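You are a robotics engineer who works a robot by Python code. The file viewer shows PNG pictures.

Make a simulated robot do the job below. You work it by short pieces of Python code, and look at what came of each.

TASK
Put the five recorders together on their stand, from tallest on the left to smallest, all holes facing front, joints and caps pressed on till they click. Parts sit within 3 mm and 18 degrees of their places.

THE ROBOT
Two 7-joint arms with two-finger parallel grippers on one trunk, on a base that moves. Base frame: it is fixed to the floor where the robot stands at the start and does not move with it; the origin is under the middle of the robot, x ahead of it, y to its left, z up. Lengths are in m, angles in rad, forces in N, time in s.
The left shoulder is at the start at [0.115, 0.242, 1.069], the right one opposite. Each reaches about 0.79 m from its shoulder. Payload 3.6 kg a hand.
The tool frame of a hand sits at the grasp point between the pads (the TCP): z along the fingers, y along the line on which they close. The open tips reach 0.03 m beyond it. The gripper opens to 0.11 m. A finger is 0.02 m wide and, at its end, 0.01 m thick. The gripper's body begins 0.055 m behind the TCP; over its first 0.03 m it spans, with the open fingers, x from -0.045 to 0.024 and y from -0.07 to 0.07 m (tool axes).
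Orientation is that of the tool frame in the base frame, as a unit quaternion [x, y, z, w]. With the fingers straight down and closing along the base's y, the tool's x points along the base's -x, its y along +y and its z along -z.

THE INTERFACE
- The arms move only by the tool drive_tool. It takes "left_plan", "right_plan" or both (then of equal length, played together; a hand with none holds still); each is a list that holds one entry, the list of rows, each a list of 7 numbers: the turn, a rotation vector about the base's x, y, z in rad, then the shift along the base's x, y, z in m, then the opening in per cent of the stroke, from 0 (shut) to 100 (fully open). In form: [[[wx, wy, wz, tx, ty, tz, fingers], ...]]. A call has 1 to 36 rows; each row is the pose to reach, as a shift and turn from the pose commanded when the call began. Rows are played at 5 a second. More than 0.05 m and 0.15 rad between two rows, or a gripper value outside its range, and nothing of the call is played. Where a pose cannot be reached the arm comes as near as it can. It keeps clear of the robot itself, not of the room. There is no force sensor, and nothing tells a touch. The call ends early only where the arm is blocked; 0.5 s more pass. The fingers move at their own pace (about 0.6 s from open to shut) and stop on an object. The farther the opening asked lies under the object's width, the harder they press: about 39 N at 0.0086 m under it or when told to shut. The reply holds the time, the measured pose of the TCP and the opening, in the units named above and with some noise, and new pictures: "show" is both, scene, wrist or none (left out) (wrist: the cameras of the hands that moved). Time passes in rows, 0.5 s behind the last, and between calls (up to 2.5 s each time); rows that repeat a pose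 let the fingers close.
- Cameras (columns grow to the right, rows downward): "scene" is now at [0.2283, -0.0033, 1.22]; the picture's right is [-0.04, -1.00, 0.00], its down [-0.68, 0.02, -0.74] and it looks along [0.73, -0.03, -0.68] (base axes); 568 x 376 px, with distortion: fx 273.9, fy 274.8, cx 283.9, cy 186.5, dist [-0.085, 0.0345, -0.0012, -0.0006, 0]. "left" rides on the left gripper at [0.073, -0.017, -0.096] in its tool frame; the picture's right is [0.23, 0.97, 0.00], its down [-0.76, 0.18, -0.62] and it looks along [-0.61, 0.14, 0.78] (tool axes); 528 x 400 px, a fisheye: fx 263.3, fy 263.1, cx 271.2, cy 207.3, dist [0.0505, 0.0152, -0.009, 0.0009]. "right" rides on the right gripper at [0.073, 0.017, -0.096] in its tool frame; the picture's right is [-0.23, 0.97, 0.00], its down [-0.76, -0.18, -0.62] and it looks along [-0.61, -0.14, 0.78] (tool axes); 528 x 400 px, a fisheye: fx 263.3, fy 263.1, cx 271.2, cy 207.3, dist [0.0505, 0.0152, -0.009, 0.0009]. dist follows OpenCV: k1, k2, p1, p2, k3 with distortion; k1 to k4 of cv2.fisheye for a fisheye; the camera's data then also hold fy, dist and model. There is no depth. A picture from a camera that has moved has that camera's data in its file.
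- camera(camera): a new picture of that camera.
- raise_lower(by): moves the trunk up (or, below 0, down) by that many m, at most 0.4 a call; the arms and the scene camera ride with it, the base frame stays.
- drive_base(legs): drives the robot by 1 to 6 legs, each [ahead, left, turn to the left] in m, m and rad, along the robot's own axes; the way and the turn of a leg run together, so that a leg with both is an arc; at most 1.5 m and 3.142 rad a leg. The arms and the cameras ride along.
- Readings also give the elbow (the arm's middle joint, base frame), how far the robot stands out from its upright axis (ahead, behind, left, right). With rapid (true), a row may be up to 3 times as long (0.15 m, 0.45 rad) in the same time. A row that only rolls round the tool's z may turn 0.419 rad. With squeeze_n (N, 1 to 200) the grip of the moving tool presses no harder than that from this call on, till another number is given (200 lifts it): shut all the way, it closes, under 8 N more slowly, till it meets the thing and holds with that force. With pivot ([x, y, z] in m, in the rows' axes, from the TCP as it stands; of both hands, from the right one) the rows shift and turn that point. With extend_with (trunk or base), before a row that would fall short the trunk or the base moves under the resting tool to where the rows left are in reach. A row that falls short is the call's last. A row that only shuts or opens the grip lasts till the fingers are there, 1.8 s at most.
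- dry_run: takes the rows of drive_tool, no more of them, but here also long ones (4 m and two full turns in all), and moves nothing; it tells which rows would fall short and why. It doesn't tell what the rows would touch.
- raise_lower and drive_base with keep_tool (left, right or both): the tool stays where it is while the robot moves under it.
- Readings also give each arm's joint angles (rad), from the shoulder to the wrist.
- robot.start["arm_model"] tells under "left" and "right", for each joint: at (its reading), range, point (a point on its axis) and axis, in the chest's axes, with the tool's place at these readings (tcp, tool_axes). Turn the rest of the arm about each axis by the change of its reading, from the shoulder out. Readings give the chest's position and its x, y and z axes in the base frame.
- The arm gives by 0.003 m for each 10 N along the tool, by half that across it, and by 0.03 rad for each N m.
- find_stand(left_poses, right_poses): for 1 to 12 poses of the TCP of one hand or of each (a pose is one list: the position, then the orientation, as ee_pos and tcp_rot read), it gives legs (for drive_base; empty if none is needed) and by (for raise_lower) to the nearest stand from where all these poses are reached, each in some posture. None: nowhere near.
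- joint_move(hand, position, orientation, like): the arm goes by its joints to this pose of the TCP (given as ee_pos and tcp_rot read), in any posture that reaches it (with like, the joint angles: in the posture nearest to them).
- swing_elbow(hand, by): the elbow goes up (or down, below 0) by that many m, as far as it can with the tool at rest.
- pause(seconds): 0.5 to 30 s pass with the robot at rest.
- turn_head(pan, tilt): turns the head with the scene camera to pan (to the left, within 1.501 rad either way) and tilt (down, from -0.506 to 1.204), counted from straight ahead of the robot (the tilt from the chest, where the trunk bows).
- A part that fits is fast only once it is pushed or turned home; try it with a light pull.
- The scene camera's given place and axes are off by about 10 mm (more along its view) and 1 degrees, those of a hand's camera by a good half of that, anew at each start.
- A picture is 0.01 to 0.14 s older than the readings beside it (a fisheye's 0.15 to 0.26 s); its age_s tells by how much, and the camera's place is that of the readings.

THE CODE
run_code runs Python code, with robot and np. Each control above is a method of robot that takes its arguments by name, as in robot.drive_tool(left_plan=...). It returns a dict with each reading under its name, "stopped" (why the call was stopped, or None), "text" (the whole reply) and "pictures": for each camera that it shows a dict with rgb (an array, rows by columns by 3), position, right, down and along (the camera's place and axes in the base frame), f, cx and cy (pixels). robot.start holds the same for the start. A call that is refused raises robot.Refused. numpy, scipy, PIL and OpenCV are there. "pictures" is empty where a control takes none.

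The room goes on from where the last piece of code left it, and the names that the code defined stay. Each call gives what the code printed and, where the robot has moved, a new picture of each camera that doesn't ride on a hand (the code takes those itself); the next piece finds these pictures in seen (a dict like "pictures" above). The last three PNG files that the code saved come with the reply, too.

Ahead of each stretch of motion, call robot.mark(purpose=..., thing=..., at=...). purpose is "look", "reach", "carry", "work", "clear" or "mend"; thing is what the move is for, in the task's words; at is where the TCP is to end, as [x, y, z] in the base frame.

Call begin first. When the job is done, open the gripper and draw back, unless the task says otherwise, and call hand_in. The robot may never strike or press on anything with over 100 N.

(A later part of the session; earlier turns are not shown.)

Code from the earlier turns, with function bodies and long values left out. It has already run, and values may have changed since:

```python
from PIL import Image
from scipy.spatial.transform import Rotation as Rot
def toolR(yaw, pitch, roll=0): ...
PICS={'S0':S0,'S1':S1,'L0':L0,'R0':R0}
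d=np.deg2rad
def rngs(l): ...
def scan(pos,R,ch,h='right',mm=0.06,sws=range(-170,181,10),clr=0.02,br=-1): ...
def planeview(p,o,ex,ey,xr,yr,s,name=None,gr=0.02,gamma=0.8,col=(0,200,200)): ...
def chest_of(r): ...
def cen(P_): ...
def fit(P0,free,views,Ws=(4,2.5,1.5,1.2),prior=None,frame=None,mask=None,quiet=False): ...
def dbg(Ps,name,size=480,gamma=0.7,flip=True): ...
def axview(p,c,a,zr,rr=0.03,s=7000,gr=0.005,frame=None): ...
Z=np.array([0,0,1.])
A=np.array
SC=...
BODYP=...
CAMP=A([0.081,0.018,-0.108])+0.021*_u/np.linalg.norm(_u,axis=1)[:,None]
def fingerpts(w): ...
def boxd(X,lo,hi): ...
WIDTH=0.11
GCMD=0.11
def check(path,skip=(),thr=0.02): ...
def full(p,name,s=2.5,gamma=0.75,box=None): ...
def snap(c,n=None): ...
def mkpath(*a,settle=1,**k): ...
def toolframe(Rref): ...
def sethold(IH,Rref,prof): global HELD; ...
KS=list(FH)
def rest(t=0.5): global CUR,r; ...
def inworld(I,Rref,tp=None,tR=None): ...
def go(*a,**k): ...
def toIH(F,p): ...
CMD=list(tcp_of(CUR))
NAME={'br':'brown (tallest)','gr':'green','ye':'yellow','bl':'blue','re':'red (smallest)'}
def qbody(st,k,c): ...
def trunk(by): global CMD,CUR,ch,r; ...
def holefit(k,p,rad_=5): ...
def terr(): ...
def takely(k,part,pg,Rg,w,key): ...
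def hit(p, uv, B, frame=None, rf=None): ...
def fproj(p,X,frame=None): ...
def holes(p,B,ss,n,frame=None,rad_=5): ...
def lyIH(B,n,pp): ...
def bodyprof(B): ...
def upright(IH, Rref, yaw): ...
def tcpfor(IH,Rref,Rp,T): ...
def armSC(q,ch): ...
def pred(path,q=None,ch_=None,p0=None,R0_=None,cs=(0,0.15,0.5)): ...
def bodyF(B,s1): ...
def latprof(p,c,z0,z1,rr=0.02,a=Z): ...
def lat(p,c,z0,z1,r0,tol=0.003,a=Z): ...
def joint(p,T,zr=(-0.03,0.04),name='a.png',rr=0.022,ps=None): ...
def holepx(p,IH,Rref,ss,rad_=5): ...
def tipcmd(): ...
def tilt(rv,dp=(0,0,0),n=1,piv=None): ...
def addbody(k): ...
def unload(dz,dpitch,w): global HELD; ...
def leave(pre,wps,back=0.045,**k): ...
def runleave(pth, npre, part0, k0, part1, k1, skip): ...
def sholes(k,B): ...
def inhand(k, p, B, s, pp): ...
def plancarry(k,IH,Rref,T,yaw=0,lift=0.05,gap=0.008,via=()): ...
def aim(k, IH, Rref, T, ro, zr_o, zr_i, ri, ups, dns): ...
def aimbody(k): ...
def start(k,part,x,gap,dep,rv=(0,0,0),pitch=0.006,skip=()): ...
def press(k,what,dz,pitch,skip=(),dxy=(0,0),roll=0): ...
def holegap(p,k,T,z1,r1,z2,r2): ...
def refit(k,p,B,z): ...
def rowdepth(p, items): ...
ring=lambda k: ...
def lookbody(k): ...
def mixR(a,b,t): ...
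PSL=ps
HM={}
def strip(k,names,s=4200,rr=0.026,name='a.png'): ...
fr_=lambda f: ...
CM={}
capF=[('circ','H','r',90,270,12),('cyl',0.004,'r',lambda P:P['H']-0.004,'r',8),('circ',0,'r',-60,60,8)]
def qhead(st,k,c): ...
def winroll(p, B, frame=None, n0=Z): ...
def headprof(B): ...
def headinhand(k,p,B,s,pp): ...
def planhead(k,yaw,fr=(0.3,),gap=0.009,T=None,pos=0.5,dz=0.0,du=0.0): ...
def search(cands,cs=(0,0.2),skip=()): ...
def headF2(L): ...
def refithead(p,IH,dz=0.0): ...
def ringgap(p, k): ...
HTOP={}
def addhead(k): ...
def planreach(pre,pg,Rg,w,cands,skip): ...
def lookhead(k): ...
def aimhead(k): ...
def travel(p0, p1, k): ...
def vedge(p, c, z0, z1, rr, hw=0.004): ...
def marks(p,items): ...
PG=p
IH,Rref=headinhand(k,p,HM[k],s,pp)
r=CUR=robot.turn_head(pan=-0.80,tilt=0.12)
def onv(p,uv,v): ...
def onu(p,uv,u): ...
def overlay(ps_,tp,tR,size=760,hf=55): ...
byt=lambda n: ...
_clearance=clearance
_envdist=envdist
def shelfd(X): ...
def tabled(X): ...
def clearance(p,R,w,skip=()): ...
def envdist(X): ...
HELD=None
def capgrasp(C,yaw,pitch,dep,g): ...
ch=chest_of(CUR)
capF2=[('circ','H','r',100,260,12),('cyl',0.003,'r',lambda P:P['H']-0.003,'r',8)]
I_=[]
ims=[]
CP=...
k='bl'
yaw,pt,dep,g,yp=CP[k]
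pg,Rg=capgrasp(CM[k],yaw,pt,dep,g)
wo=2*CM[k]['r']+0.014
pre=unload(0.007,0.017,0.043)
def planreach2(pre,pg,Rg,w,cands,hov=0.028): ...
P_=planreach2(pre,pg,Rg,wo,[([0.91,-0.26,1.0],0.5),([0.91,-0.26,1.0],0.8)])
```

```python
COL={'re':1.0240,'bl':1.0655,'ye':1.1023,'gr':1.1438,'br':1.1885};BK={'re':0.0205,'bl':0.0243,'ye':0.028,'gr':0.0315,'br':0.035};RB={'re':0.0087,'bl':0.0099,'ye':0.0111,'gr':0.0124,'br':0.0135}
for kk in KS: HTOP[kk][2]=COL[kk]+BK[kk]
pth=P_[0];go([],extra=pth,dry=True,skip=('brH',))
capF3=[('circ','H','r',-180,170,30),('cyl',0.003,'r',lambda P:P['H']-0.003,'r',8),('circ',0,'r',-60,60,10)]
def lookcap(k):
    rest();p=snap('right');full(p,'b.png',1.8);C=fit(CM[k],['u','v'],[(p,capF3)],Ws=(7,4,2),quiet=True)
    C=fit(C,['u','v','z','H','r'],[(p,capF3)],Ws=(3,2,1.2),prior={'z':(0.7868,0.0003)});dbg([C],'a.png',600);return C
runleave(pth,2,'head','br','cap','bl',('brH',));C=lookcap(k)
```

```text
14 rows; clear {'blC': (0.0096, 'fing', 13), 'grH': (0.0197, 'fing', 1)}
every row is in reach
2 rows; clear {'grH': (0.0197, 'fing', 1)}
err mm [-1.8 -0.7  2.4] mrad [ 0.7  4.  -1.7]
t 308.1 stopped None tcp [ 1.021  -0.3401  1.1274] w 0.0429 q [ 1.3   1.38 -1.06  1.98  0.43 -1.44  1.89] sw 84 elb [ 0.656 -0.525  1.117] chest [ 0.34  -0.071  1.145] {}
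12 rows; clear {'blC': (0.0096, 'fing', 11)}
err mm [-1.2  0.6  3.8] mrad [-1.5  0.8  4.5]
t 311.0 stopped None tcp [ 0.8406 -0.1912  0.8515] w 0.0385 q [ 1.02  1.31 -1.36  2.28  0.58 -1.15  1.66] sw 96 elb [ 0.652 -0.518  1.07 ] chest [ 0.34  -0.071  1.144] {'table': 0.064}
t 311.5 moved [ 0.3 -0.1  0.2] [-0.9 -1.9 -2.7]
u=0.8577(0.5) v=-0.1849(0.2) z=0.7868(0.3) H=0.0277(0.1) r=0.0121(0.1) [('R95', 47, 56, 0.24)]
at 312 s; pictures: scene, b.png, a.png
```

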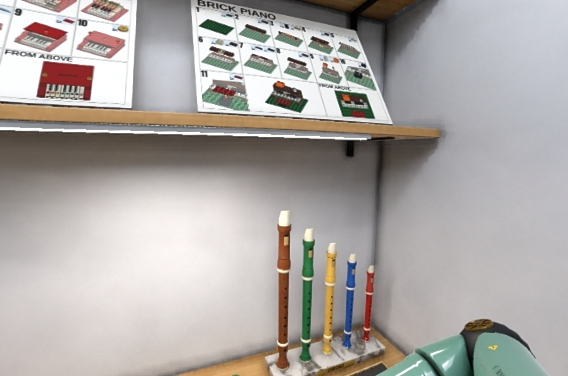

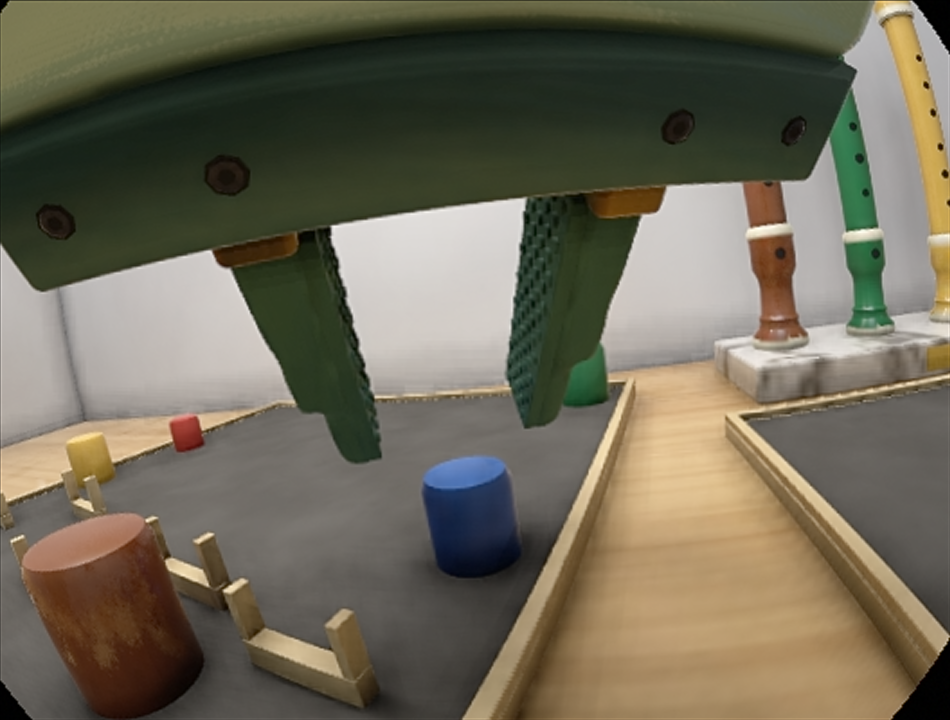

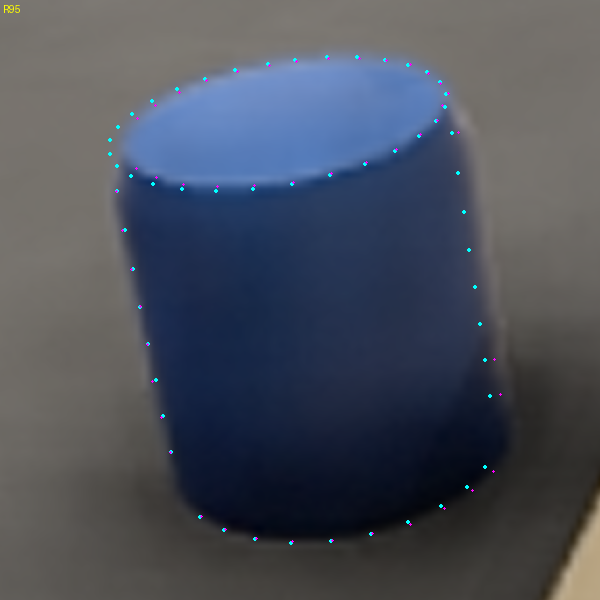

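```python
capF3=[('circ','H','rt',-180,170,30),('cyl',0.003,'r',lambda P:P['H']-0.004,'r',8),('circ',0,'r',-60,60,10)]
def fitcap(k,p,show=True):
    C0=dict(CM[k]);C0.setdefault('rt',C0['r']-0.0006);C=fit(C0,['u','v'],[(p,capF3)],Ws=(7,4,2),quiet=True)
    C=fit(C,['u','v','z','H','r','rt'],[(p,capF3)],Ws=(3,2,1.2),prior={'z':(0.7868,0.001),'u':(C0['u'],0.0008),'v':(C0['v'],0.0008)})
    if show: dbg([C],'a.png',500)
    return C
def takecap(k,C):
    global IH,Rref,PG
    yaw,pt,dep,g,yp=CP[k];pg,Rg=capgrasp(C,yaw,pt,dep,g);takely(k,'cap',pg,Rg,2*C['r']-0.011,k+'C');rest();p=PG=snap('right');full(p,'b.png',1.8)
    F=[('circ','H','rt',-60,60,10),('circ','H','rt',130,230,8),('cyl',0.001,'r',0.007,'r',4),('circ',0,'r',-60,60,10)]
    C2=fit(C,['u','v','z'],[(p,F)],Ws=(5,3,1.5,1.2),prior={'u':(C['u'],0.0012),'v':(C['v'],0.0012)});dbg([C2],'a.png',600);IH,Rref=toIH(C2,p);print('IH',cen(IH),'w',WIDTH,'2r',2*C['r'])
    sethold(IH,Rref,[(0,C['r']),(C['H']/2,C['r']),(C['H'],C['r'])]);SC.pop(k+'C',None)
C=fitcap(k,PICS['R95']);takecap(k,C)
def plancap(k,fr=(0.5,),gap=0.008,du=-0.02,pos=0.5,lift=0.05):
    Rp=upright(IH,Rref,CP[k][4]);hov=tcpfor(IH,Rref,Rp,HTOP[k]+[0.0017,0,gap-0.0025]);a=CMD[0]+[0,0,lift];b=hov+[-0.06,0.008,0.0];W=[]
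    for f in fr:
        m=a+(b-a)*pos+[du,0,0];w_=[(a,CMD[1],None),(m,mixR(CMD[1],Rp,f),None),(b,Rp,None),(hov,Rp,None,0.025)];pth=mkpath(CMD[0],CMD[1],GCMD,w_,settle=0,blend=0.035);print(f,len(pth),check(pth,thr=0.03));pred(pth,cs=(0,0.2));W.append(w_)
    return W
W=plancap(k,gap=0.01)
```

```text
u=0.8554(1.0) v=-0.1862(0.4) z=0.7887(0.7) H=0.0268(0.3) r=0.0124(0.1) rt=0.0114(0.1) [('R95', 56, 56, 0.11)]
5 rows; clear {}
err mm [-2.4 -0.7  3.6] mrad [-1.5  0.8  4.5]
t 313.0 stopped None tcp [ 0.8409 -0.1935  0.821 ] w 0.0242 q [ 0.95  1.28 -1.38  2.22  0.47 -1.09  1.69] sw 97 elb [ 0.654 -0.514  1.06 ] chest [ 0.34  -0.071  1.144] {'table': 0.034}
at [-0.0014 -0.0013 -0.0004]
t 313.5 moved [0.  0.1 0. ] [0. 0. 0.]
u=0.8553(0.5) v=-0.1868(0.2) z=0.7882(0.1) [('R96', 33, 36, 0.25)]
IH [ 0.0159 -0.0001 -0.0328] w 0.0242 2r 0.024718351696896478
0.5 17 {'blH': (0.0059, 'held', 15), 'tray': (0.0105, 'held', 0)}
  c 0 [ 1.28  1.49 -0.58  1.24  1.7  -1.47  0.52] sw 64 maxerr 0.0000 minmarg 0.16 q6 [-1.47 -0.9 ] {'right': 0.046}
  c 0.2 [ 1.04  1.42 -0.23  1.24  1.64 -1.56  0.53] sw 57 maxerr 0.0000 minmarg 0.16 q6 [-1.56 -0.81] {}
at 314 s; pictures: scene, b.png, a.png
```

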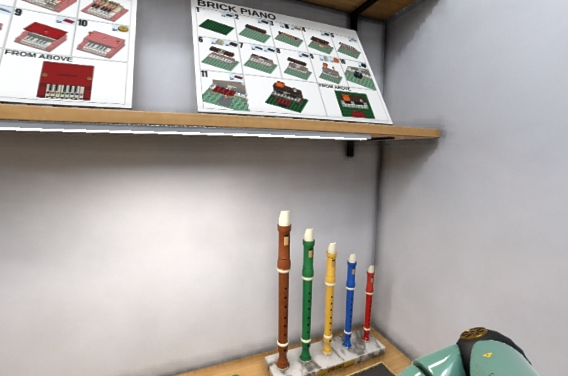

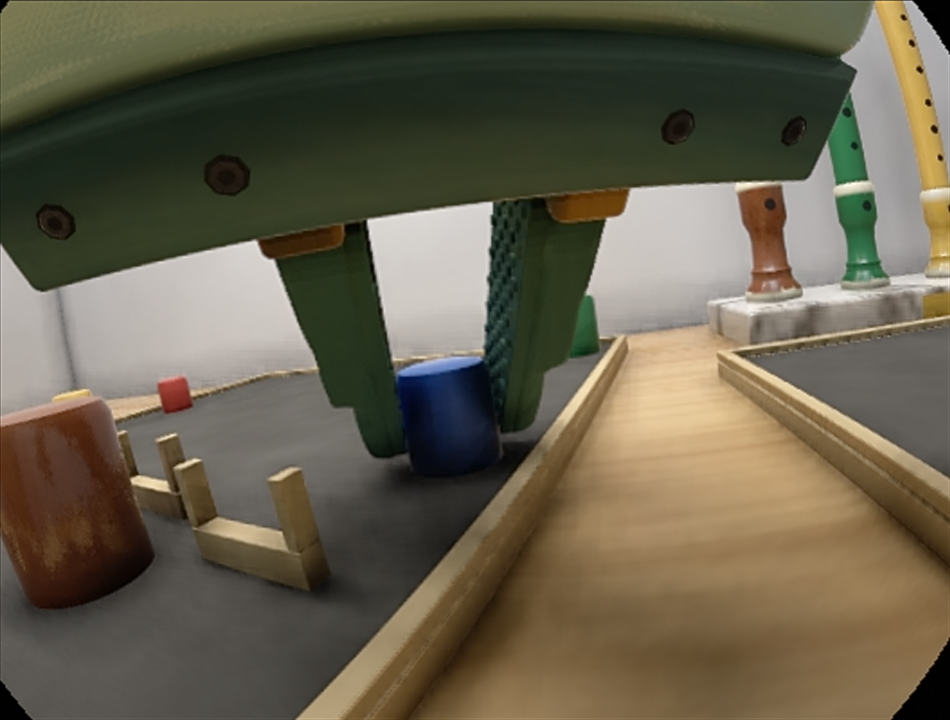

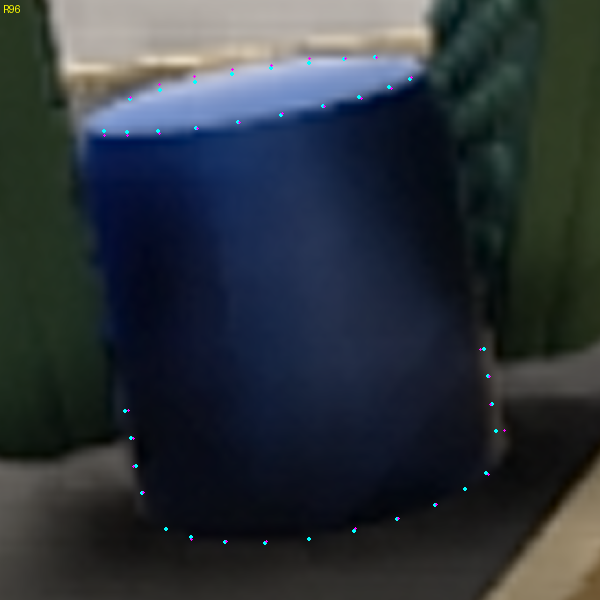

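```python
def aimcap(k):
    rest();p=snap('right');ps=snap('scene',10);T=HTOP[k];H=HM[k+'2'];b_=BK[k]
    F=[('circ','H','rt',-50,50,10),('cyl',0.001,'r',0.006,'r',4),('circ',0,'r',-60,60,10)]
    I=fit(IH,['u','v','z','r'],[(p,F)],frame=toolframe(Rref),Ws=(5,3,1.5,1.2),prior={'r':(IH['r']-0.00015,0.0002),'u':(IH['u'],0.001)});print('in hand',np.round((cen(I)-cen(IH))*1000,1));IH['z']=I['z']
    Wd=inworld(IH,Rref);dz=Wd['z']-T[2];print('held at',np.round(cen(Wd)-T,4),round(Wd['tu'],4),round(Wd['tv'],4))
    a=lat(p,T,-b_-0.35*0.25*H['L']*0.8,-b_-0.003,H['rc'],0.003);b=lat(p,T,dz+0.0015,dz+0.006,IH['r'],0.003);print('hand: collar',np.round(A(a[:2])*1000,2),'cap',np.round(A(b[:2])*1000,2))
    D=A([lat(ps,T,-b_-z0,-b_-z1,r0,0.004)[:2] for z0,z1,r0 in [(0.008,0.002,H['rc']),(0.04,0.02,H['rm']),(0.06,0.04,H['rm'])]]);U=lat(ps,T,dz+0.001,dz+0.006,IH['r'],0.004)
    print('scene: cap',np.round(A(U[:2])*1000,2),'stand',np.round(D*1000,2).tolist(),'dirs',np.round(a[2][:2],2),np.round(U[2][:2],2),'shift',np.round(np.linalg.solve(A([a[2][:2],U[2][:2]]),[a[0]-b[0],np.median(D[:,0])-U[0]])*1000,2),'by readings',np.round((T-cen(Wd))[:2]*1000,2))
    Image.fromarray(np.hstack([np.array(axview(p,T,Z,(-0.045,0.035),rr=0.025,s=12500))[:999],np.array(axview(ps,T,Z,(-0.07,0.055),rr=0.03,s=8000,gr=0.005))[:999]])).save('a.png');full(p,'b.png',1.5)
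    return p,ps
go(W[0],'carry','cap of the blue recorder',settle=0,blend=0.035);p,ps=aimcap(k)
```

```text
17 rows; clear {'blH': (0.0059, 'held', 15), 'tray': (0.0105, 'held', 0)}
err mm [-2.5 -1.1  1.5] mrad [-0.2 -4.4  5.1]
t 317.4 stopped None tcp [ 1.0264 -0.5482  1.1316] w 0.0245 q [ 1.32  1.5  -0.63  1.24  1.71 -1.46  0.51] sw 65 elb [ 0.627 -0.547  1.14 ] chest [ 0.341 -0.07   1.141] {'right': 0.071, 'shelf': 0.071}
t 317.9 moved [ 0.   0.1 -0.3] [0. 0. 0.]
u=0.0166(0.4) v=-0.0003(0.1) z=-0.0329(0.1) r=0.0126(0.1) [('R97', 28, 28, 0.09)]
in hand [ 0.7 -0.2 -0.1]
held at [-0.0006 -0.0009  0.0087] -0.0044 0.0002
hand: collar [ 0.15 12.27] cap [ 1.17 12.68]
scene: cap [-1.38 14.36] stand [[-0.24, 12.38], [-0.01, 10.77], [-0.3, 10.57]] dirs [-0.08 -1.  ] [-0.6 -0.8] shift [-3.62  1.31] by readings [0.59 0.94]
at 318 s; pictures: scene, a.png, b.png
```

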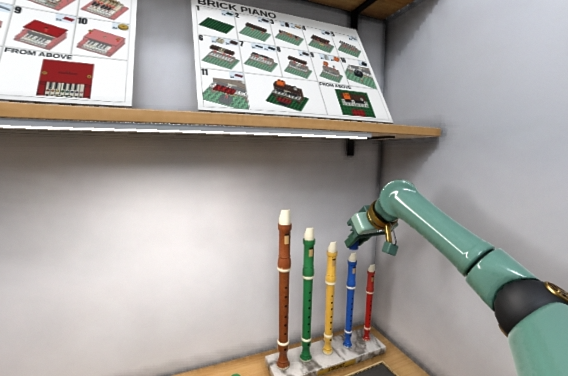

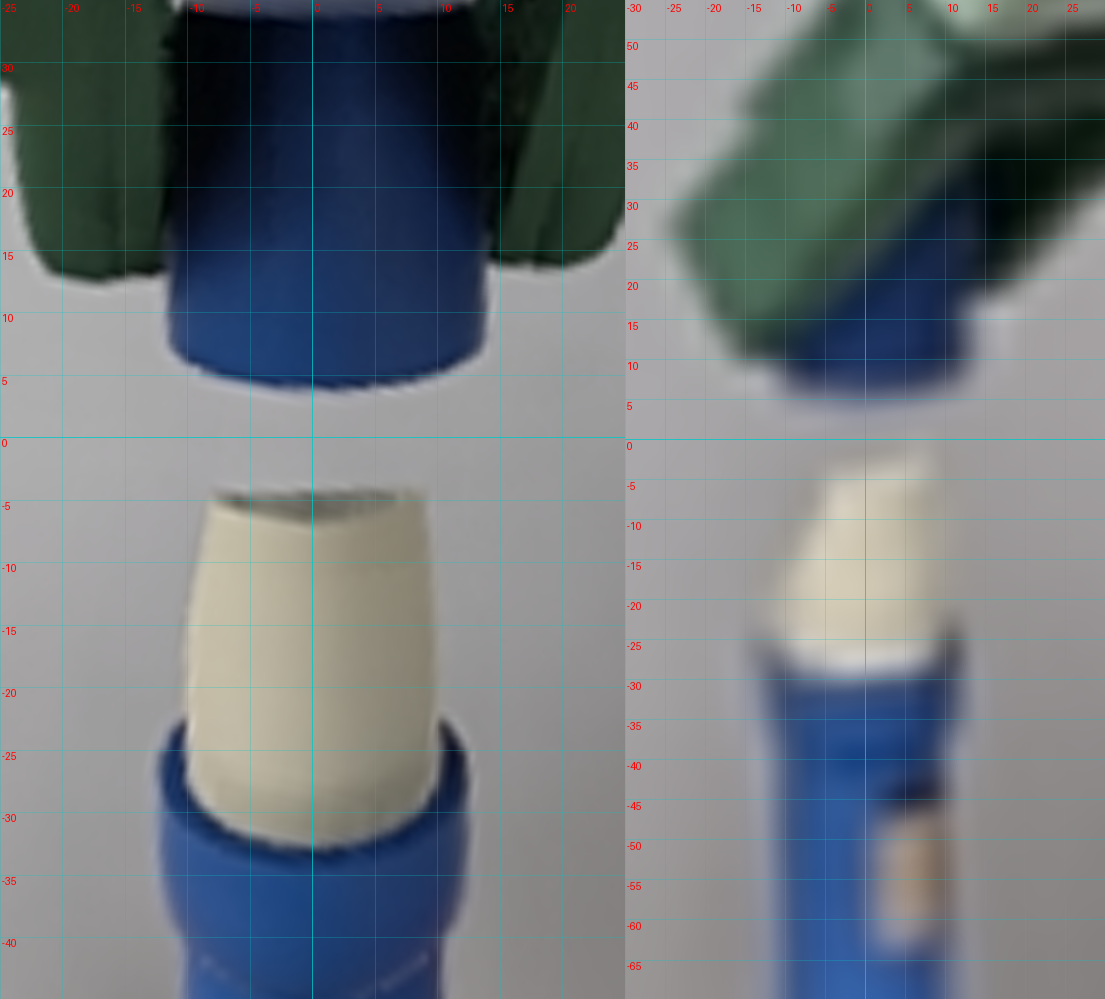

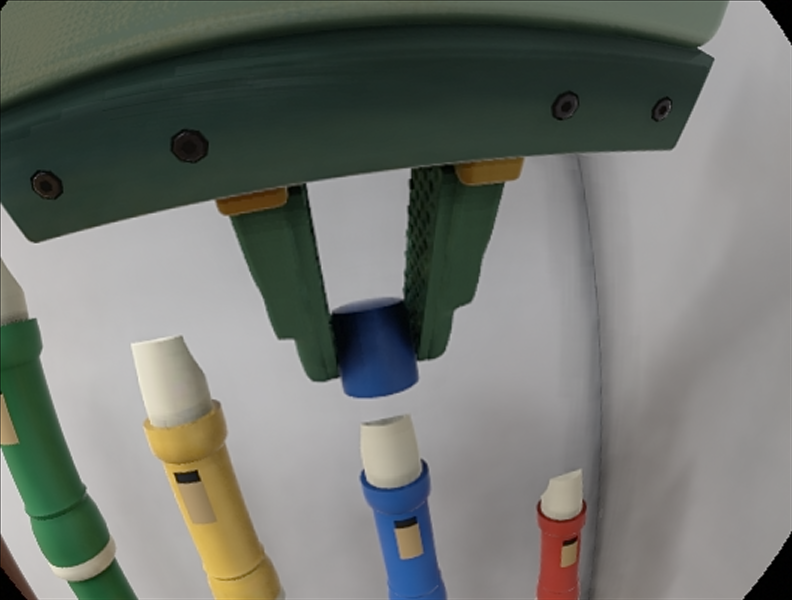

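```python
def slide(k,x,gap,dep,rv=(0,0,0)):
    piv=tipcmd();rows=[];x=A([x[0],x[1],0]);rv=A(rv,float);zs=[0.35*gap,0.7*gap,gap]+list(gap+np.linspace(0,dep,int(np.ceil(dep/0.0045))+1)[1:])
    for i,z in enumerate(zs):
        f=0.7 if i==0 else 1;D=Rot.from_rotvec(rv*f);rows.append((piv+x*f-[0,0,z]+D.apply(CMD[0]-piv),D*CMD[1],GCMD))
    e=terr();go([],'carry','cap of the %s recorder'%NAME[k],extra=rows,skip=(k+'H',),minclr=0);rest();print('give',np.round((terr()-e)*1000,1));return snap('right')
E0=terr();p=slide(k,(0.0004,0.001),0.0095,0.013,rv=(0,0.003,0));joint(p,HTOP[k],zr=(-0.05,0.02))
```

```text
6 rows; clear {}
err mm [-1.  -2.5  2.8] mrad [-0.2 -7.4  5.1]
t 319.3 stopped None tcp [ 1.0283 -0.5486  1.1105] w 0.0245 q [ 1.25  1.54 -0.67  1.27  1.72 -1.34  0.5 ] sw 71 elb [ 0.62  -0.552  1.144] chest [ 0.341 -0.07   1.141] {'right': 0.071, 'shelf': 0.091}
t 319.8 moved [0.  0.  0.1] [0. 0. 0.]
give [ 1.4 -1.5  1.8]
at 320 s; pictures: scene, a.png
```

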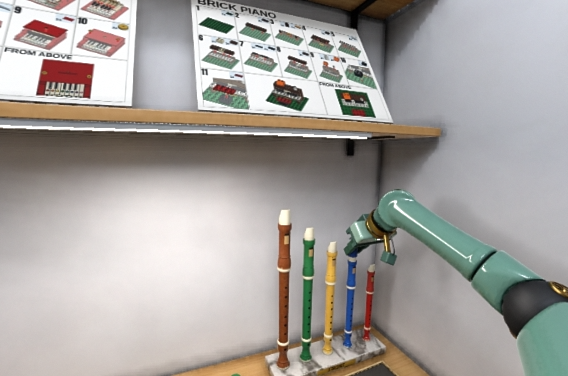

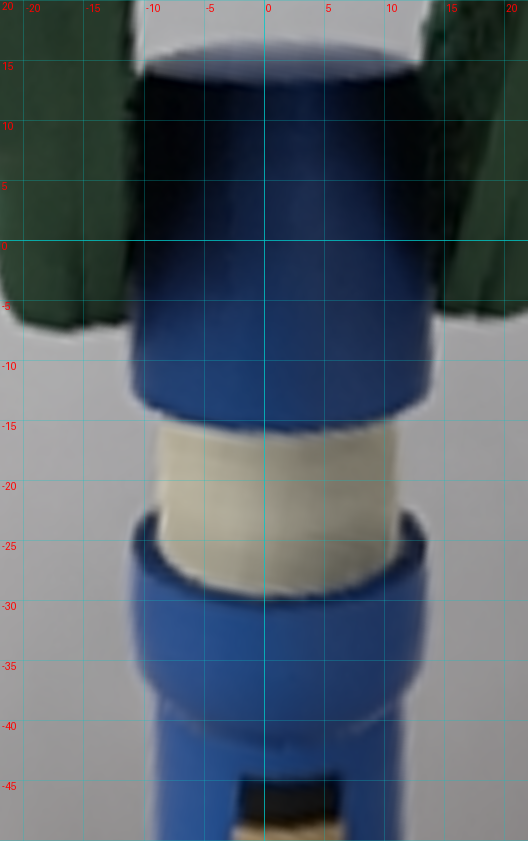

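```python
def capin(p):
    I=fit(IH,['v','z'],[(p,[('circ','H','rt',-50,50,10),('circ',0,'r',-60,60,10),('cyl',0.001,'r',0.005,'r',3)])],frame=toolframe(Rref),Ws=(3,1.5,1.2),quiet=True);print('in hand',np.round((cen(I)-cen(IH))*1000,1))
p=press(k,'cap',0.0135,0.006,skip=(k+'H',),dxy=(0.0003,0));joint(p,HTOP[k],zr=(-0.055,0.015));capin(p)
```

```text
6 rows; clear {}
err mm [-2.4 -1.7  3.2] mrad [-3.1 -5.8 -1.1]
t 321.3 stopped None tcp [ 1.0274 -0.5478  1.0975] w 0.0245 q [ 1.21  1.55 -0.69  1.28  1.71 -1.29  0.5 ] sw 74 elb [ 0.615 -0.556  1.142] chest [ 0.341 -0.07   1.141] {'right': 0.073}
t 321.8 moved [ 0.  -0.2  0. ] [0. 0. 0.]
give [ 0.1 -0.9  2.1] tilt 0.0032 0.0031
in hand [ 0.  -0.3  0.1]
at 322 s; pictures: scene, a.png
```

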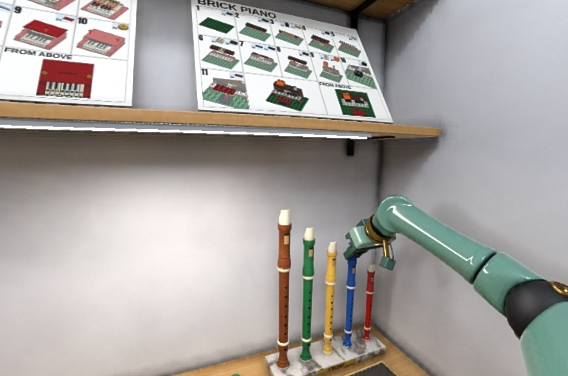

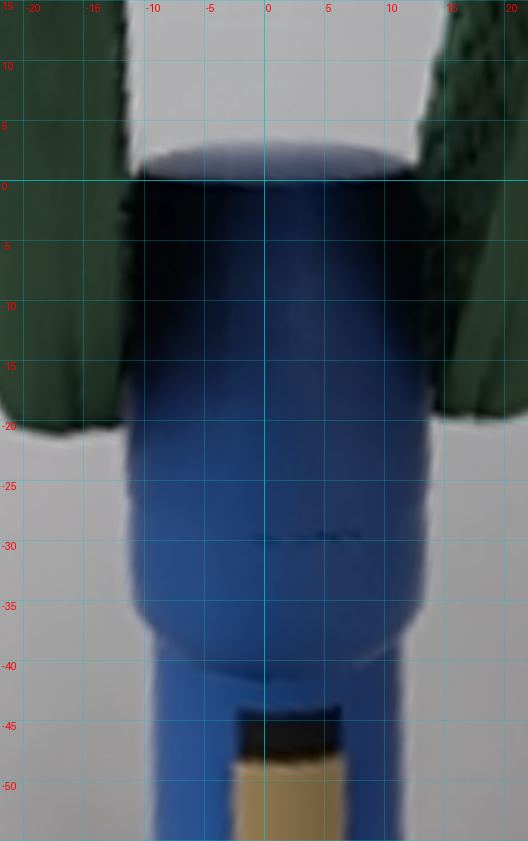

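```python
def slotz(p,k):
    # lower edge of the window's slot, from the cap's rim
    H=HM[k+'2'];z=-BK[k]-0.757*H['L']+0.585*H['L'];e=vedge(p,HTOP[k],z-0.0022,z+0.0022,H['rm'],0.002);W_=inworld(IH,Rref,*p['ee']);return round((W_['z']-HTOP[k][2]-e)*1000,2)
g0=slotz(p,k);p=press(k,'cap',0.005,0.007,skip=(k+'H',),dxy=(0.001,0));joint(p,HTOP[k],zr=(-0.055,0.015));capin(p);print(g0,slotz(p,k))
```

```text
2 rows; clear {}
err mm [-3.9 -1.3  7.9] mrad [-0.7 -8.6 -0.4]
t 322.8 stopped None tcp [ 1.0271 -0.5474  1.0973] w 0.0245 q [ 1.22  1.54 -0.68  1.28  1.71 -1.3   0.5 ] sw 73 elb [ 0.617 -0.555  1.141] chest [ 0.339 -0.069  1.142] {'right': 0.074}
t 323.3 moved [0.  0.1 0. ] [0. 0. 0.]
give [-1.5 -0.2  6.8] tilt 0.0074 0.0007
in hand [ 0.  -0.3  0.1]
17.42 17.47
at 323 s; pictures: scene, a.png
```

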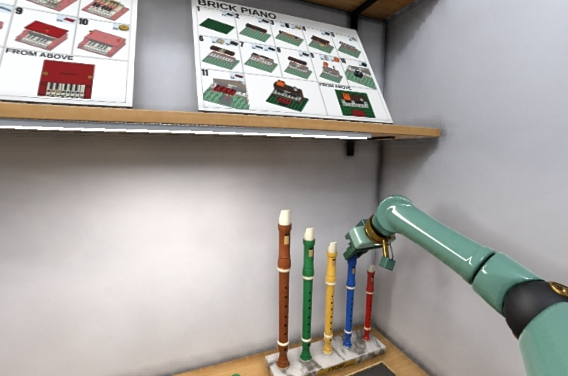

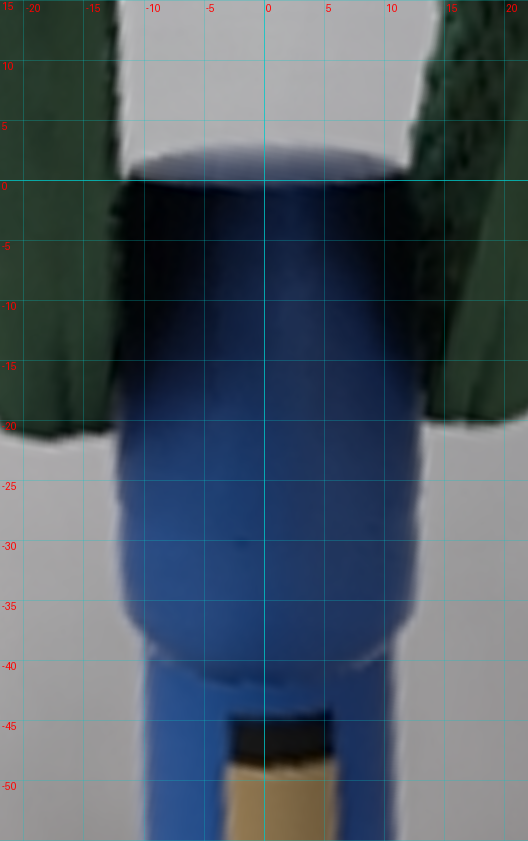

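```python
def addcap(k):
    a,b,r_=SC[k+'H'];SC[k+'H']=(a,A([HTOP[k][0],HTOP[k][1],COL[k]+IH['H']-0.5*r_]),r_)
addcap('bl');k='gr';yaw,pt,dep,g,yp=CP[k];pg,Rg=capgrasp(CM[k],yaw,pt,dep,g);wo=2*CM[k]['r']+0.014
pre=unload(0.006,0.009,0.039);P_=planreach2(pre,pg,Rg,wo,[([0.93,-0.33,0.96],0.6)]);pth=P_[0];print(check(pth[4:],thr=0.05));go([],extra=pth,dry=True,skip=('blH',))
```

```text
[0.93, -0.33, 0.96] 0.6 16 {'grC': (0.0085, 'fing', 11), 'blH': (0.023, 'fing', 0), 'yeH': (0.0243, 'fing', 0)}
  c 0 [ 1.04  1.19 -1.19  1.66  0.77 -0.56  0.96] sw 92 maxerr 0.0000 minmarg 0.43 q6 [-1.33 -0.56] {}
  c 0.2 [ 0.89  1.16 -0.98  1.66  0.83 -0.61  0.85] sw 87 maxerr 0.0000 minmarg 0.43 q6 [-1.33 -0.61] {}
{'brF': (0.0387, 'body', 11), 'grB': (0.0445, 'fing', 2), 'yeB': (0.0397, 'fing', 2), 'brB': (0.0366, 'body', 9), 'grC': (0.0085, 'fing', 11), 'blH': (0.023, 'fing', 0), 'yeH': (0.0243, 'fing', 0), 'grH': (0.0452, 'fing', 1), 'tray': (0.0357, 'fing', 11)}
16 rows; clear {'grC': (0.0085, 'fing', 15), 'yeH': (0.0178, 'fing', 1)}
every row is in reach
at 323 s; pictures: scene
```

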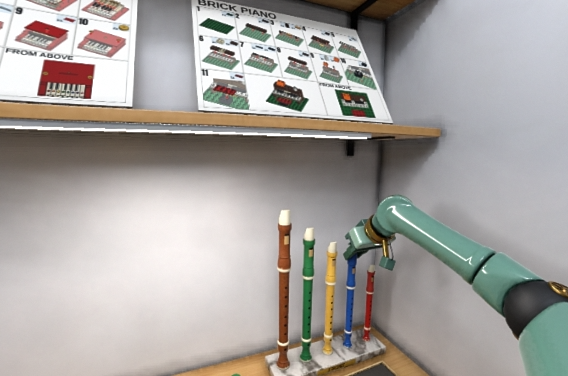

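```python
CP['gr']=(18,54,0.009,0.019,0);yaw,pt,dep,g,yp=CP[k];pg,Rg=capgrasp(CM[k],yaw,pt,dep,g)
P_=planreach2(pre,pg,Rg,wo,[([0.93,-0.33,0.96],0.6)]);pth=P_[0]
runleave(pth,2,'cap','bl','cap','gr',('blH',));rest();p=snap('right');full(p,'b.png',1.8);C=fitcap(k,p)
```

```text
[0.93, -0.33, 0.96] 0.6 16 {'grC': (0.0085, 'fing', 11), 'blH': (0.0236, 'fing', 0), 'yeH': (0.0238, 'fing', 0)}
  c 0 [ 1.01  1.14 -1.15  1.73  0.6  -0.84  1.36] sw 88 maxerr 0.0000 minmarg 0.39 q6 [-1.33 -0.84] {}
  c 0.2 [ 0.86  1.1  -0.94  1.73  0.63 -0.88  1.26] sw 82 maxerr 0.0000 minmarg 0.39 q6 [-1.33 -0.86] {}
2 rows; clear {'yeH': (0.0178, 'fing', 1)}
err mm [-2.  -1.   3.8] mrad [-0.7  0.4 -0.4]
t 324.1 stopped None tcp [ 1.0288 -0.5471  1.099 ] w 0.0394 q [ 1.22  1.54 -0.68  1.27  1.71 -1.31  0.5 ] sw 73 elb [ 0.619 -0.554  1.14 ] chest [ 0.342 -0.07   1.142] {'right': 0.073, 'shelf': 0.098}
14 rows; clear {'grC': (0.0085, 'fing', 13)}
err mm [-0.3 -0.4  0.6] mrad [-0.9 -0.7  2.3]
t 327.2 stopped None tcp [ 1.007 -0.218  0.849] w 0.0444 q [ 1.03  1.14 -1.18  1.71  0.58 -0.82  1.38] sw 89 elb [ 0.682 -0.479  1.04 ] chest [ 0.341 -0.07   1.14 ] {'table': 0.044}
t 327.7 moved [ 0.1 -0.1  0.5] [0. 0. 0.]
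u=1.0221(0.8) v=-0.2129(0.2) z=0.7878(0.4) H=0.0311(0.3) r=0.0146(0.1) rt=0.0145(0.2) [('R101', 41, 56, 0.27)]
at 328 s; pictures: scene, b.png, a.png
```

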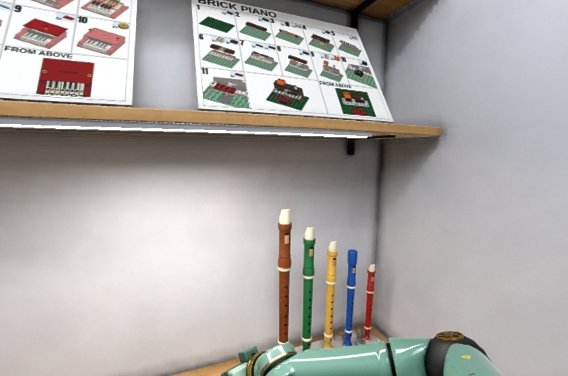

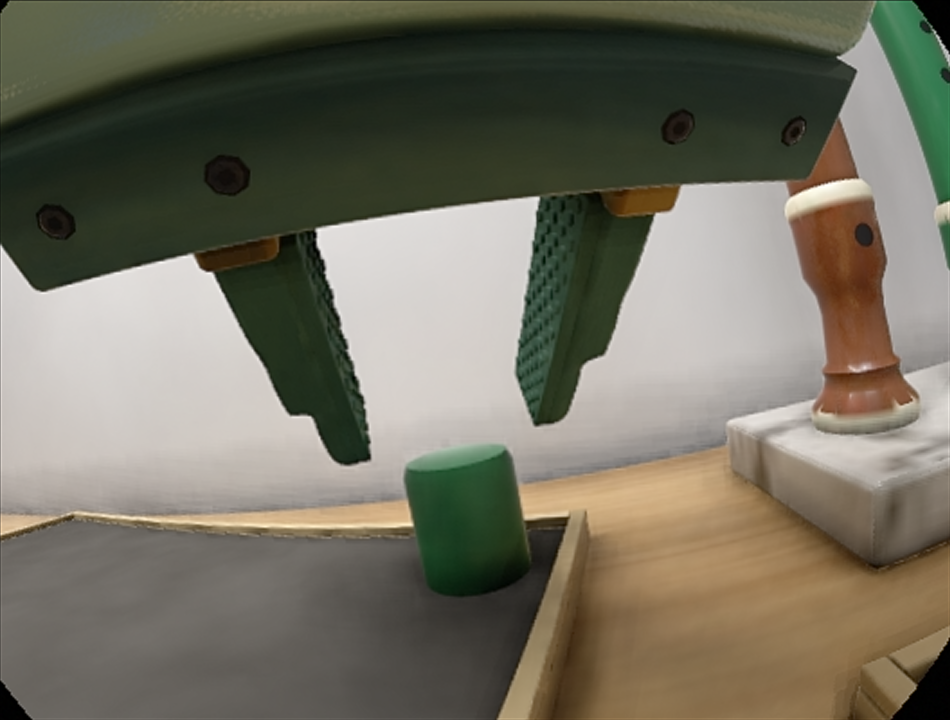

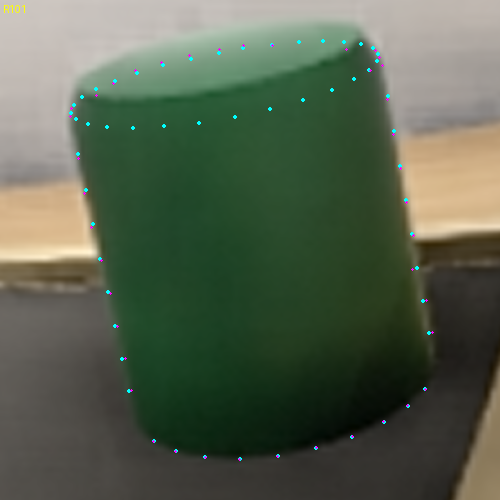

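```python
CM[k].update(H=0.0337,rt=0.0136,r=0.0147,z=0.7875);C=fitcap(k,PICS['R101'],False);takecap(k,C);W=plancap(k,gap=0.009,du=-0.06)
```

```text
u=1.0221(0.8) v=-0.2129(0.2) z=0.7878(0.4) H=0.0334(0.2) r=0.0147(0.1) rt=0.0133(0.1) [('R101', 56, 56, 0.15)]
5 rows; clear {}
err mm [-3.5  0.   3.1] mrad [-0.9 -0.7  2.3]
t 329.4 stopped None tcp [ 1.0042 -0.2172  0.8254] w 0.0305 q [ 0.98  1.1  -1.17  1.66  0.5  -0.78  1.4 ] sw 89 elb [ 0.681 -0.476  1.027] chest [ 0.341 -0.07   1.14 ] {'table': 0.019}
at [-0.0033  0.0005  0.0021]
t 329.9 moved [-0.2  0.2  0. ] [0. 0. 0.]
u=1.0190(0.2) v=-0.2126(0.1) z=0.7882(0.0) [('R102', 35, 36, 0.15)]
IH [ 0.0155 -0.0004 -0.0372] w 0.0305 2r 0.0293822192629932
0.5 16 {'grH': (0.0074, 'held', 14), 'brH': (0.0229, 'fing', 15), 'shelf': (0.0282, 'body', 15), 'tray': (0.0109, 'held', 0)}
  c 0 [ 1.62  1.28 -0.68  1.51  1.54 -1.78  0.98] sw 54 maxerr 0.0000 minmarg 0.32 q6 [-1.81 -0.81] {'shelf': 0.02}
  c 0.2 [ 1.46  1.19 -0.42  1.51  1.49 -1.89  0.97] sw 45 maxerr 0.0000 minmarg 0.32 q6 [-1.91 -0.81] {'shelf': 0.02}
at 330 s; pictures: scene, b.png, a.png
```

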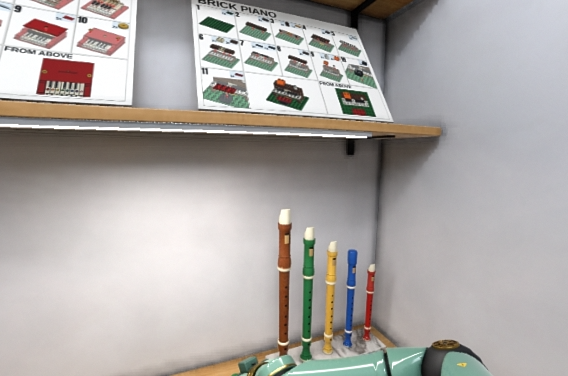

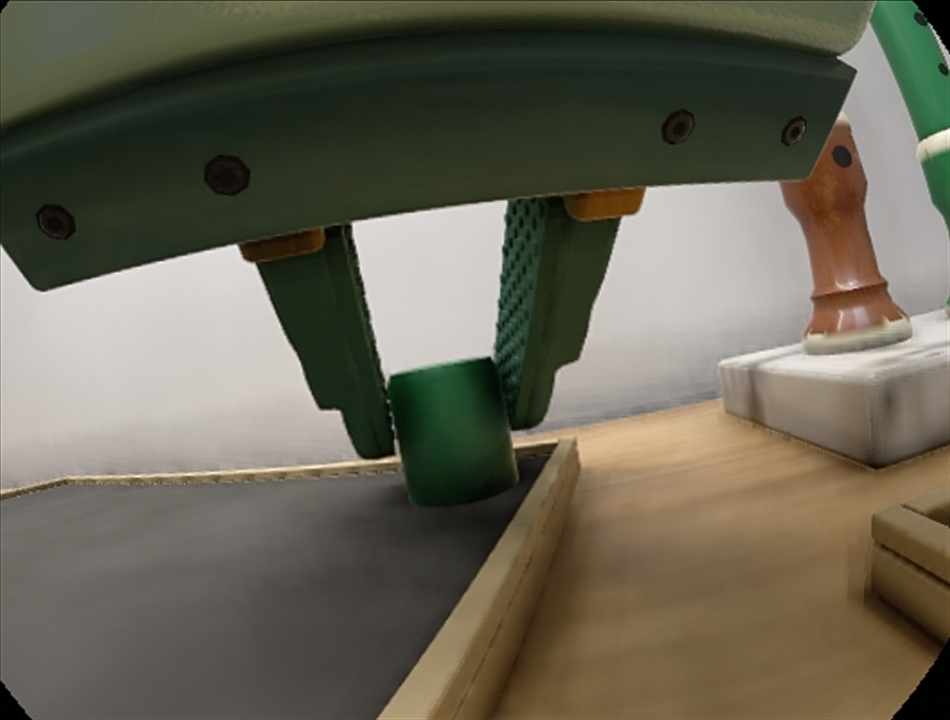

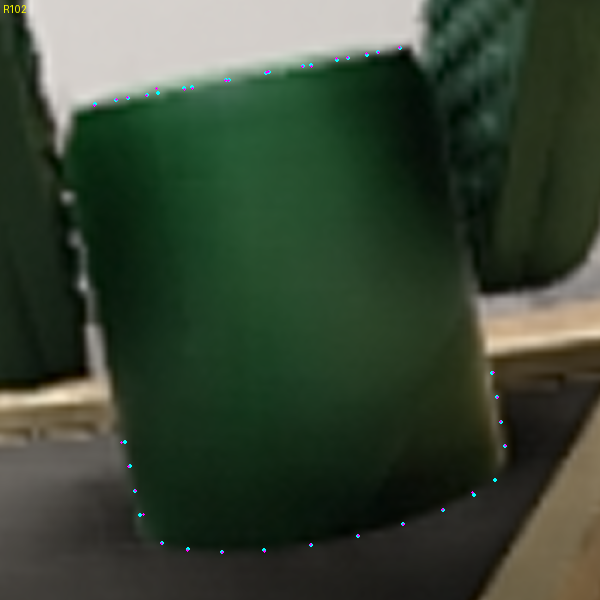

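```python
go(W[0],'carry','cap of the green recorder',settle=0,blend=0.035)
p,ps=aimcap(k)
```

```text
16 rows; clear {'grH': (0.0074, 'held', 14), 'tray': (0.0109, 'held', 0)}
err mm [-2.8 -1.9  3.7] mrad [-1.   1.4  2.5]
t 333.6 stopped None tcp [ 1.0253 -0.4126  1.2227] w 0.0306 q [ 1.57  1.28 -0.65  1.52  1.53 -1.77  0.97] sw 54 elb [ 0.676 -0.509  1.143] chest [ 0.341 -0.072  1.143] {'shelf': 0.021}
t 334.1 moved [ 0.1  0.4 -0.4] [ 0.9 -0.1  2.7]
u=0.0139(0.3) v=0.0000(0.1) z=-0.0367(0.1) r=0.0145(0.1) [('R103', 28, 28, 0.11)]
in hand [-1.7  0.5  0.5]
held at [-0.001  -0.0014  0.0103] 0.0013 0.0001
hand: collar [ 0.47 15.03] cap [ 1.21 14.85]
scene: cap [-0.14 14.34] stand [[-0.14, 15.02], [-0.02, 12.43], [-0.5, 12.28]] dirs [-0.08 -1.  ] [-0.46 -0.89] shift [-1.66  0.87] by readings [1.02 1.41]
at 334 s; pictures: scene, a.png, b.png
```

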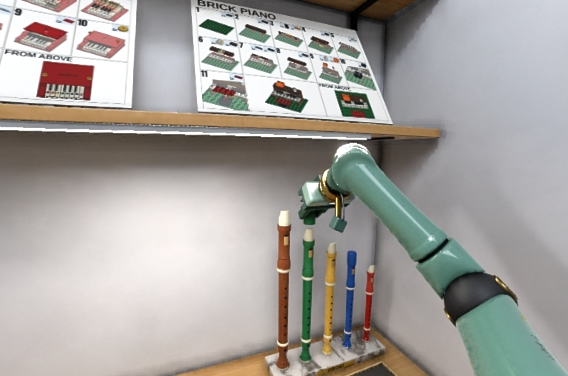

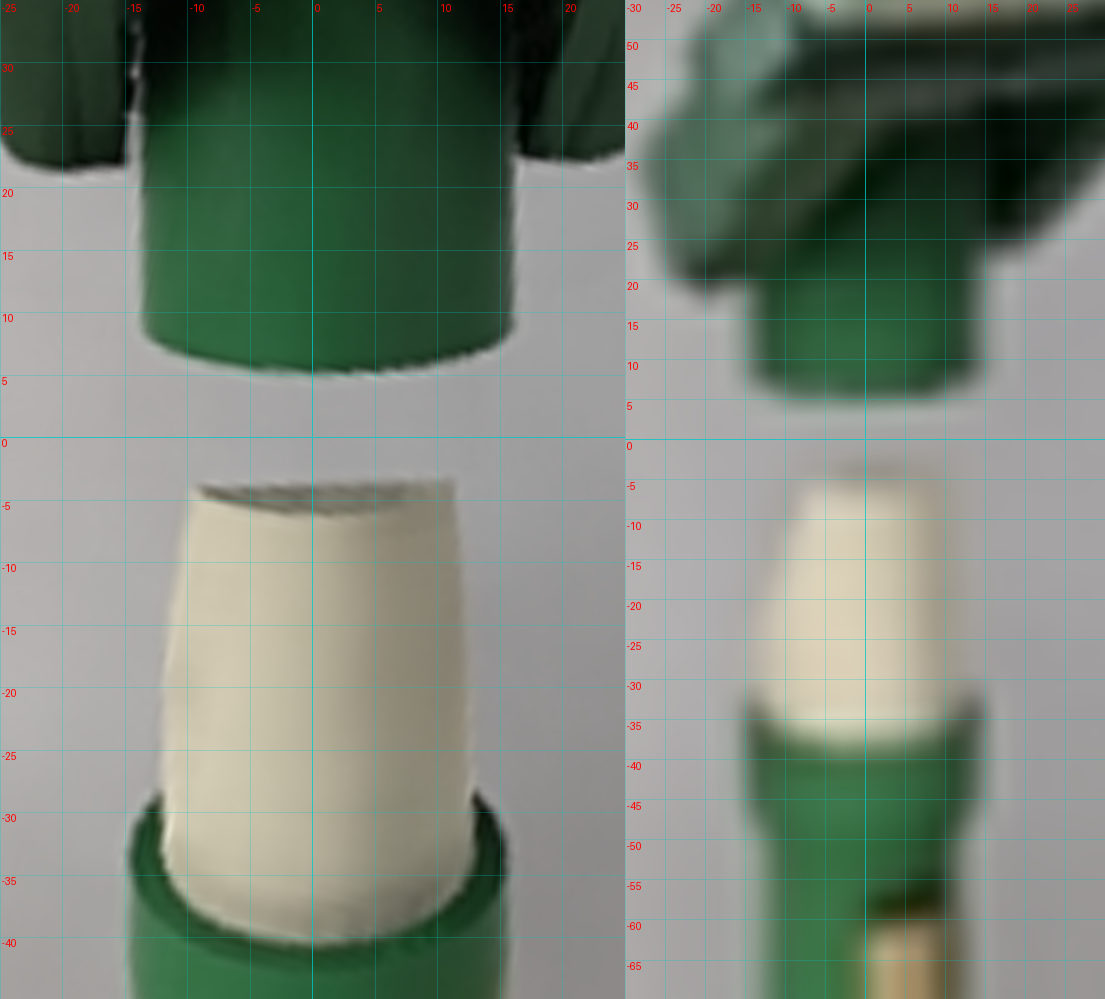

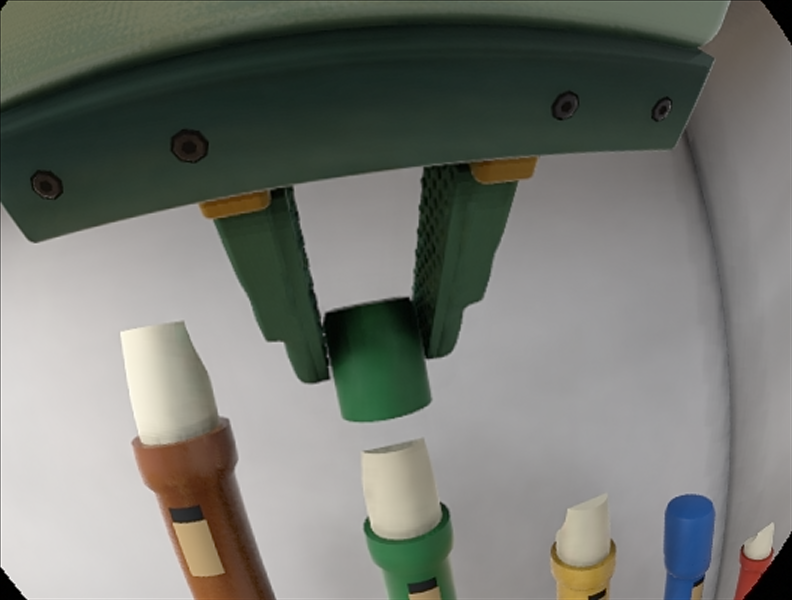

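```python
E0=terr();p=slide(k,(-0.0002,0.0009),0.0103,0.0165);joint(p,HTOP[k],zr=(-0.05,0.02),ps=snap('scene',10))
Wd=inworld(IH,Rref);print(np.round(cen(Wd)-HTOP[k],4));capin(p)
```

```text
7 rows; clear {'brH': (0.0191, 'fing', 4)}
err mm [-1.1 -1.4  3.3] mrad [-1.   1.4  2.5]
t 335.9 stopped None tcp [ 1.0268 -0.4113  1.1955] w 0.0306 q [ 1.48  1.33 -0.65  1.57  1.5  -1.66  0.97] sw 59 elb [ 0.664 -0.516  1.136] chest [ 0.341 -0.071  1.143] {'shelf': 0.039}
t 336.4 moved [-0.1 -0.1  0. ] [0. 0. 0.]
give [ 1.5 -0.   0. ]
[ 0.0003 -0.0006 -0.0165]
in hand [ 0.   0.3 -0.4]
at 336 s; pictures: scene, a.png
```

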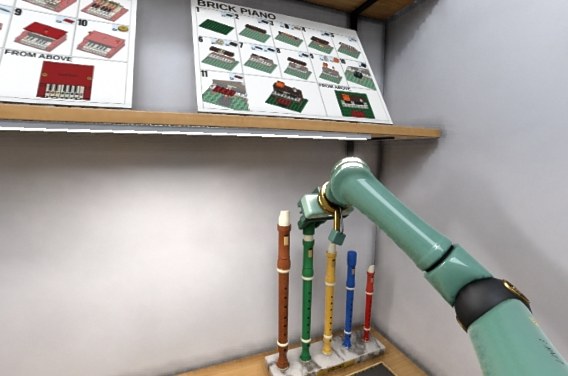

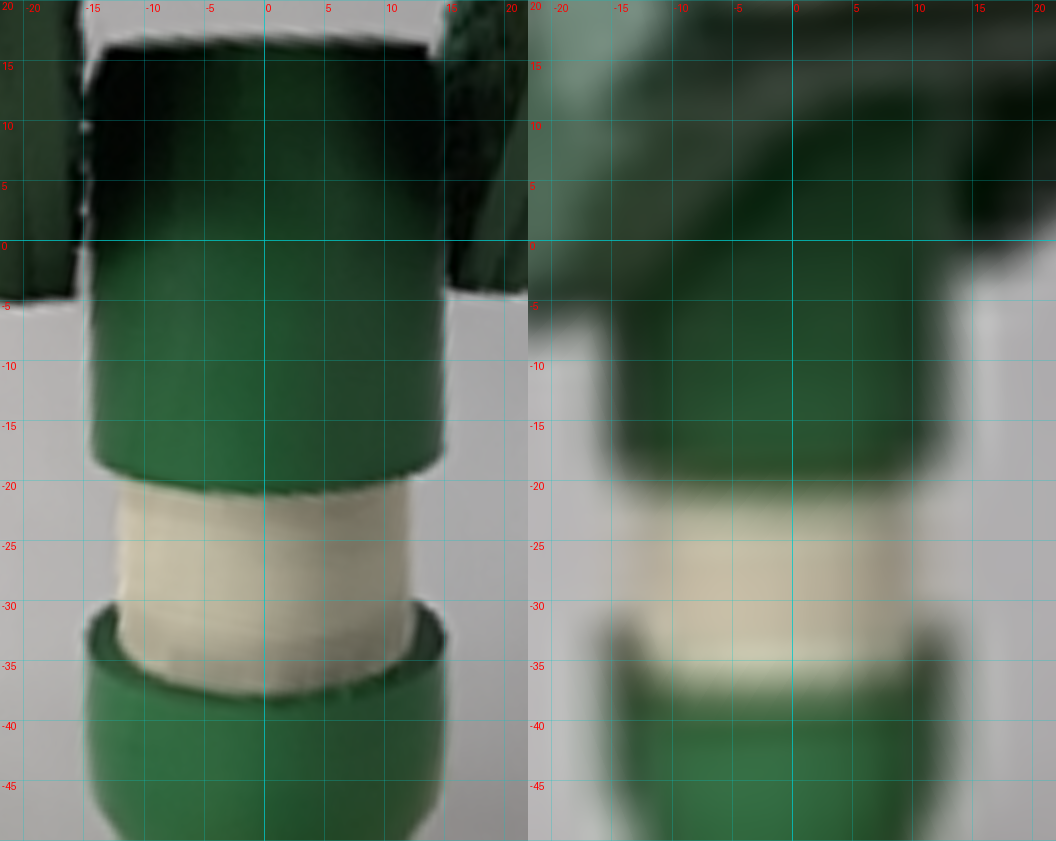

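```python
p=press(k,'cap',0.0153+0.0055,0.010,skip=(k+'H',),dxy=(0.0005,0));capin(p);joint(p,HTOP[k],zr=(-0.06,0.01),ps=snap('scene',10));print(slotz(p,k))
```

```text
9 rows; clear {'brH': (0.0189, 'fing', 7)}
err mm [-3.2 -1.   7.8] mrad [-1.  -8.6  2.5]
t 338.5 stopped None tcp [ 1.0255 -0.4108  1.1794] w 0.0306 q [ 1.42  1.37 -0.66  1.6   1.49 -1.59  0.98] sw 62 elb [ 0.657 -0.524  1.136] chest [ 0.34  -0.071  1.143] {'shelf': 0.053}
t 339.0 moved [-0.  -0.1  0. ] [ 0.9 -0.1  2.7]
give [-0.6  0.4  4.5] tilt 0.0013 0.0001
in hand [ 0.   0.3 -0. ]
23.45
at 339 s; pictures: scene, a.png
```

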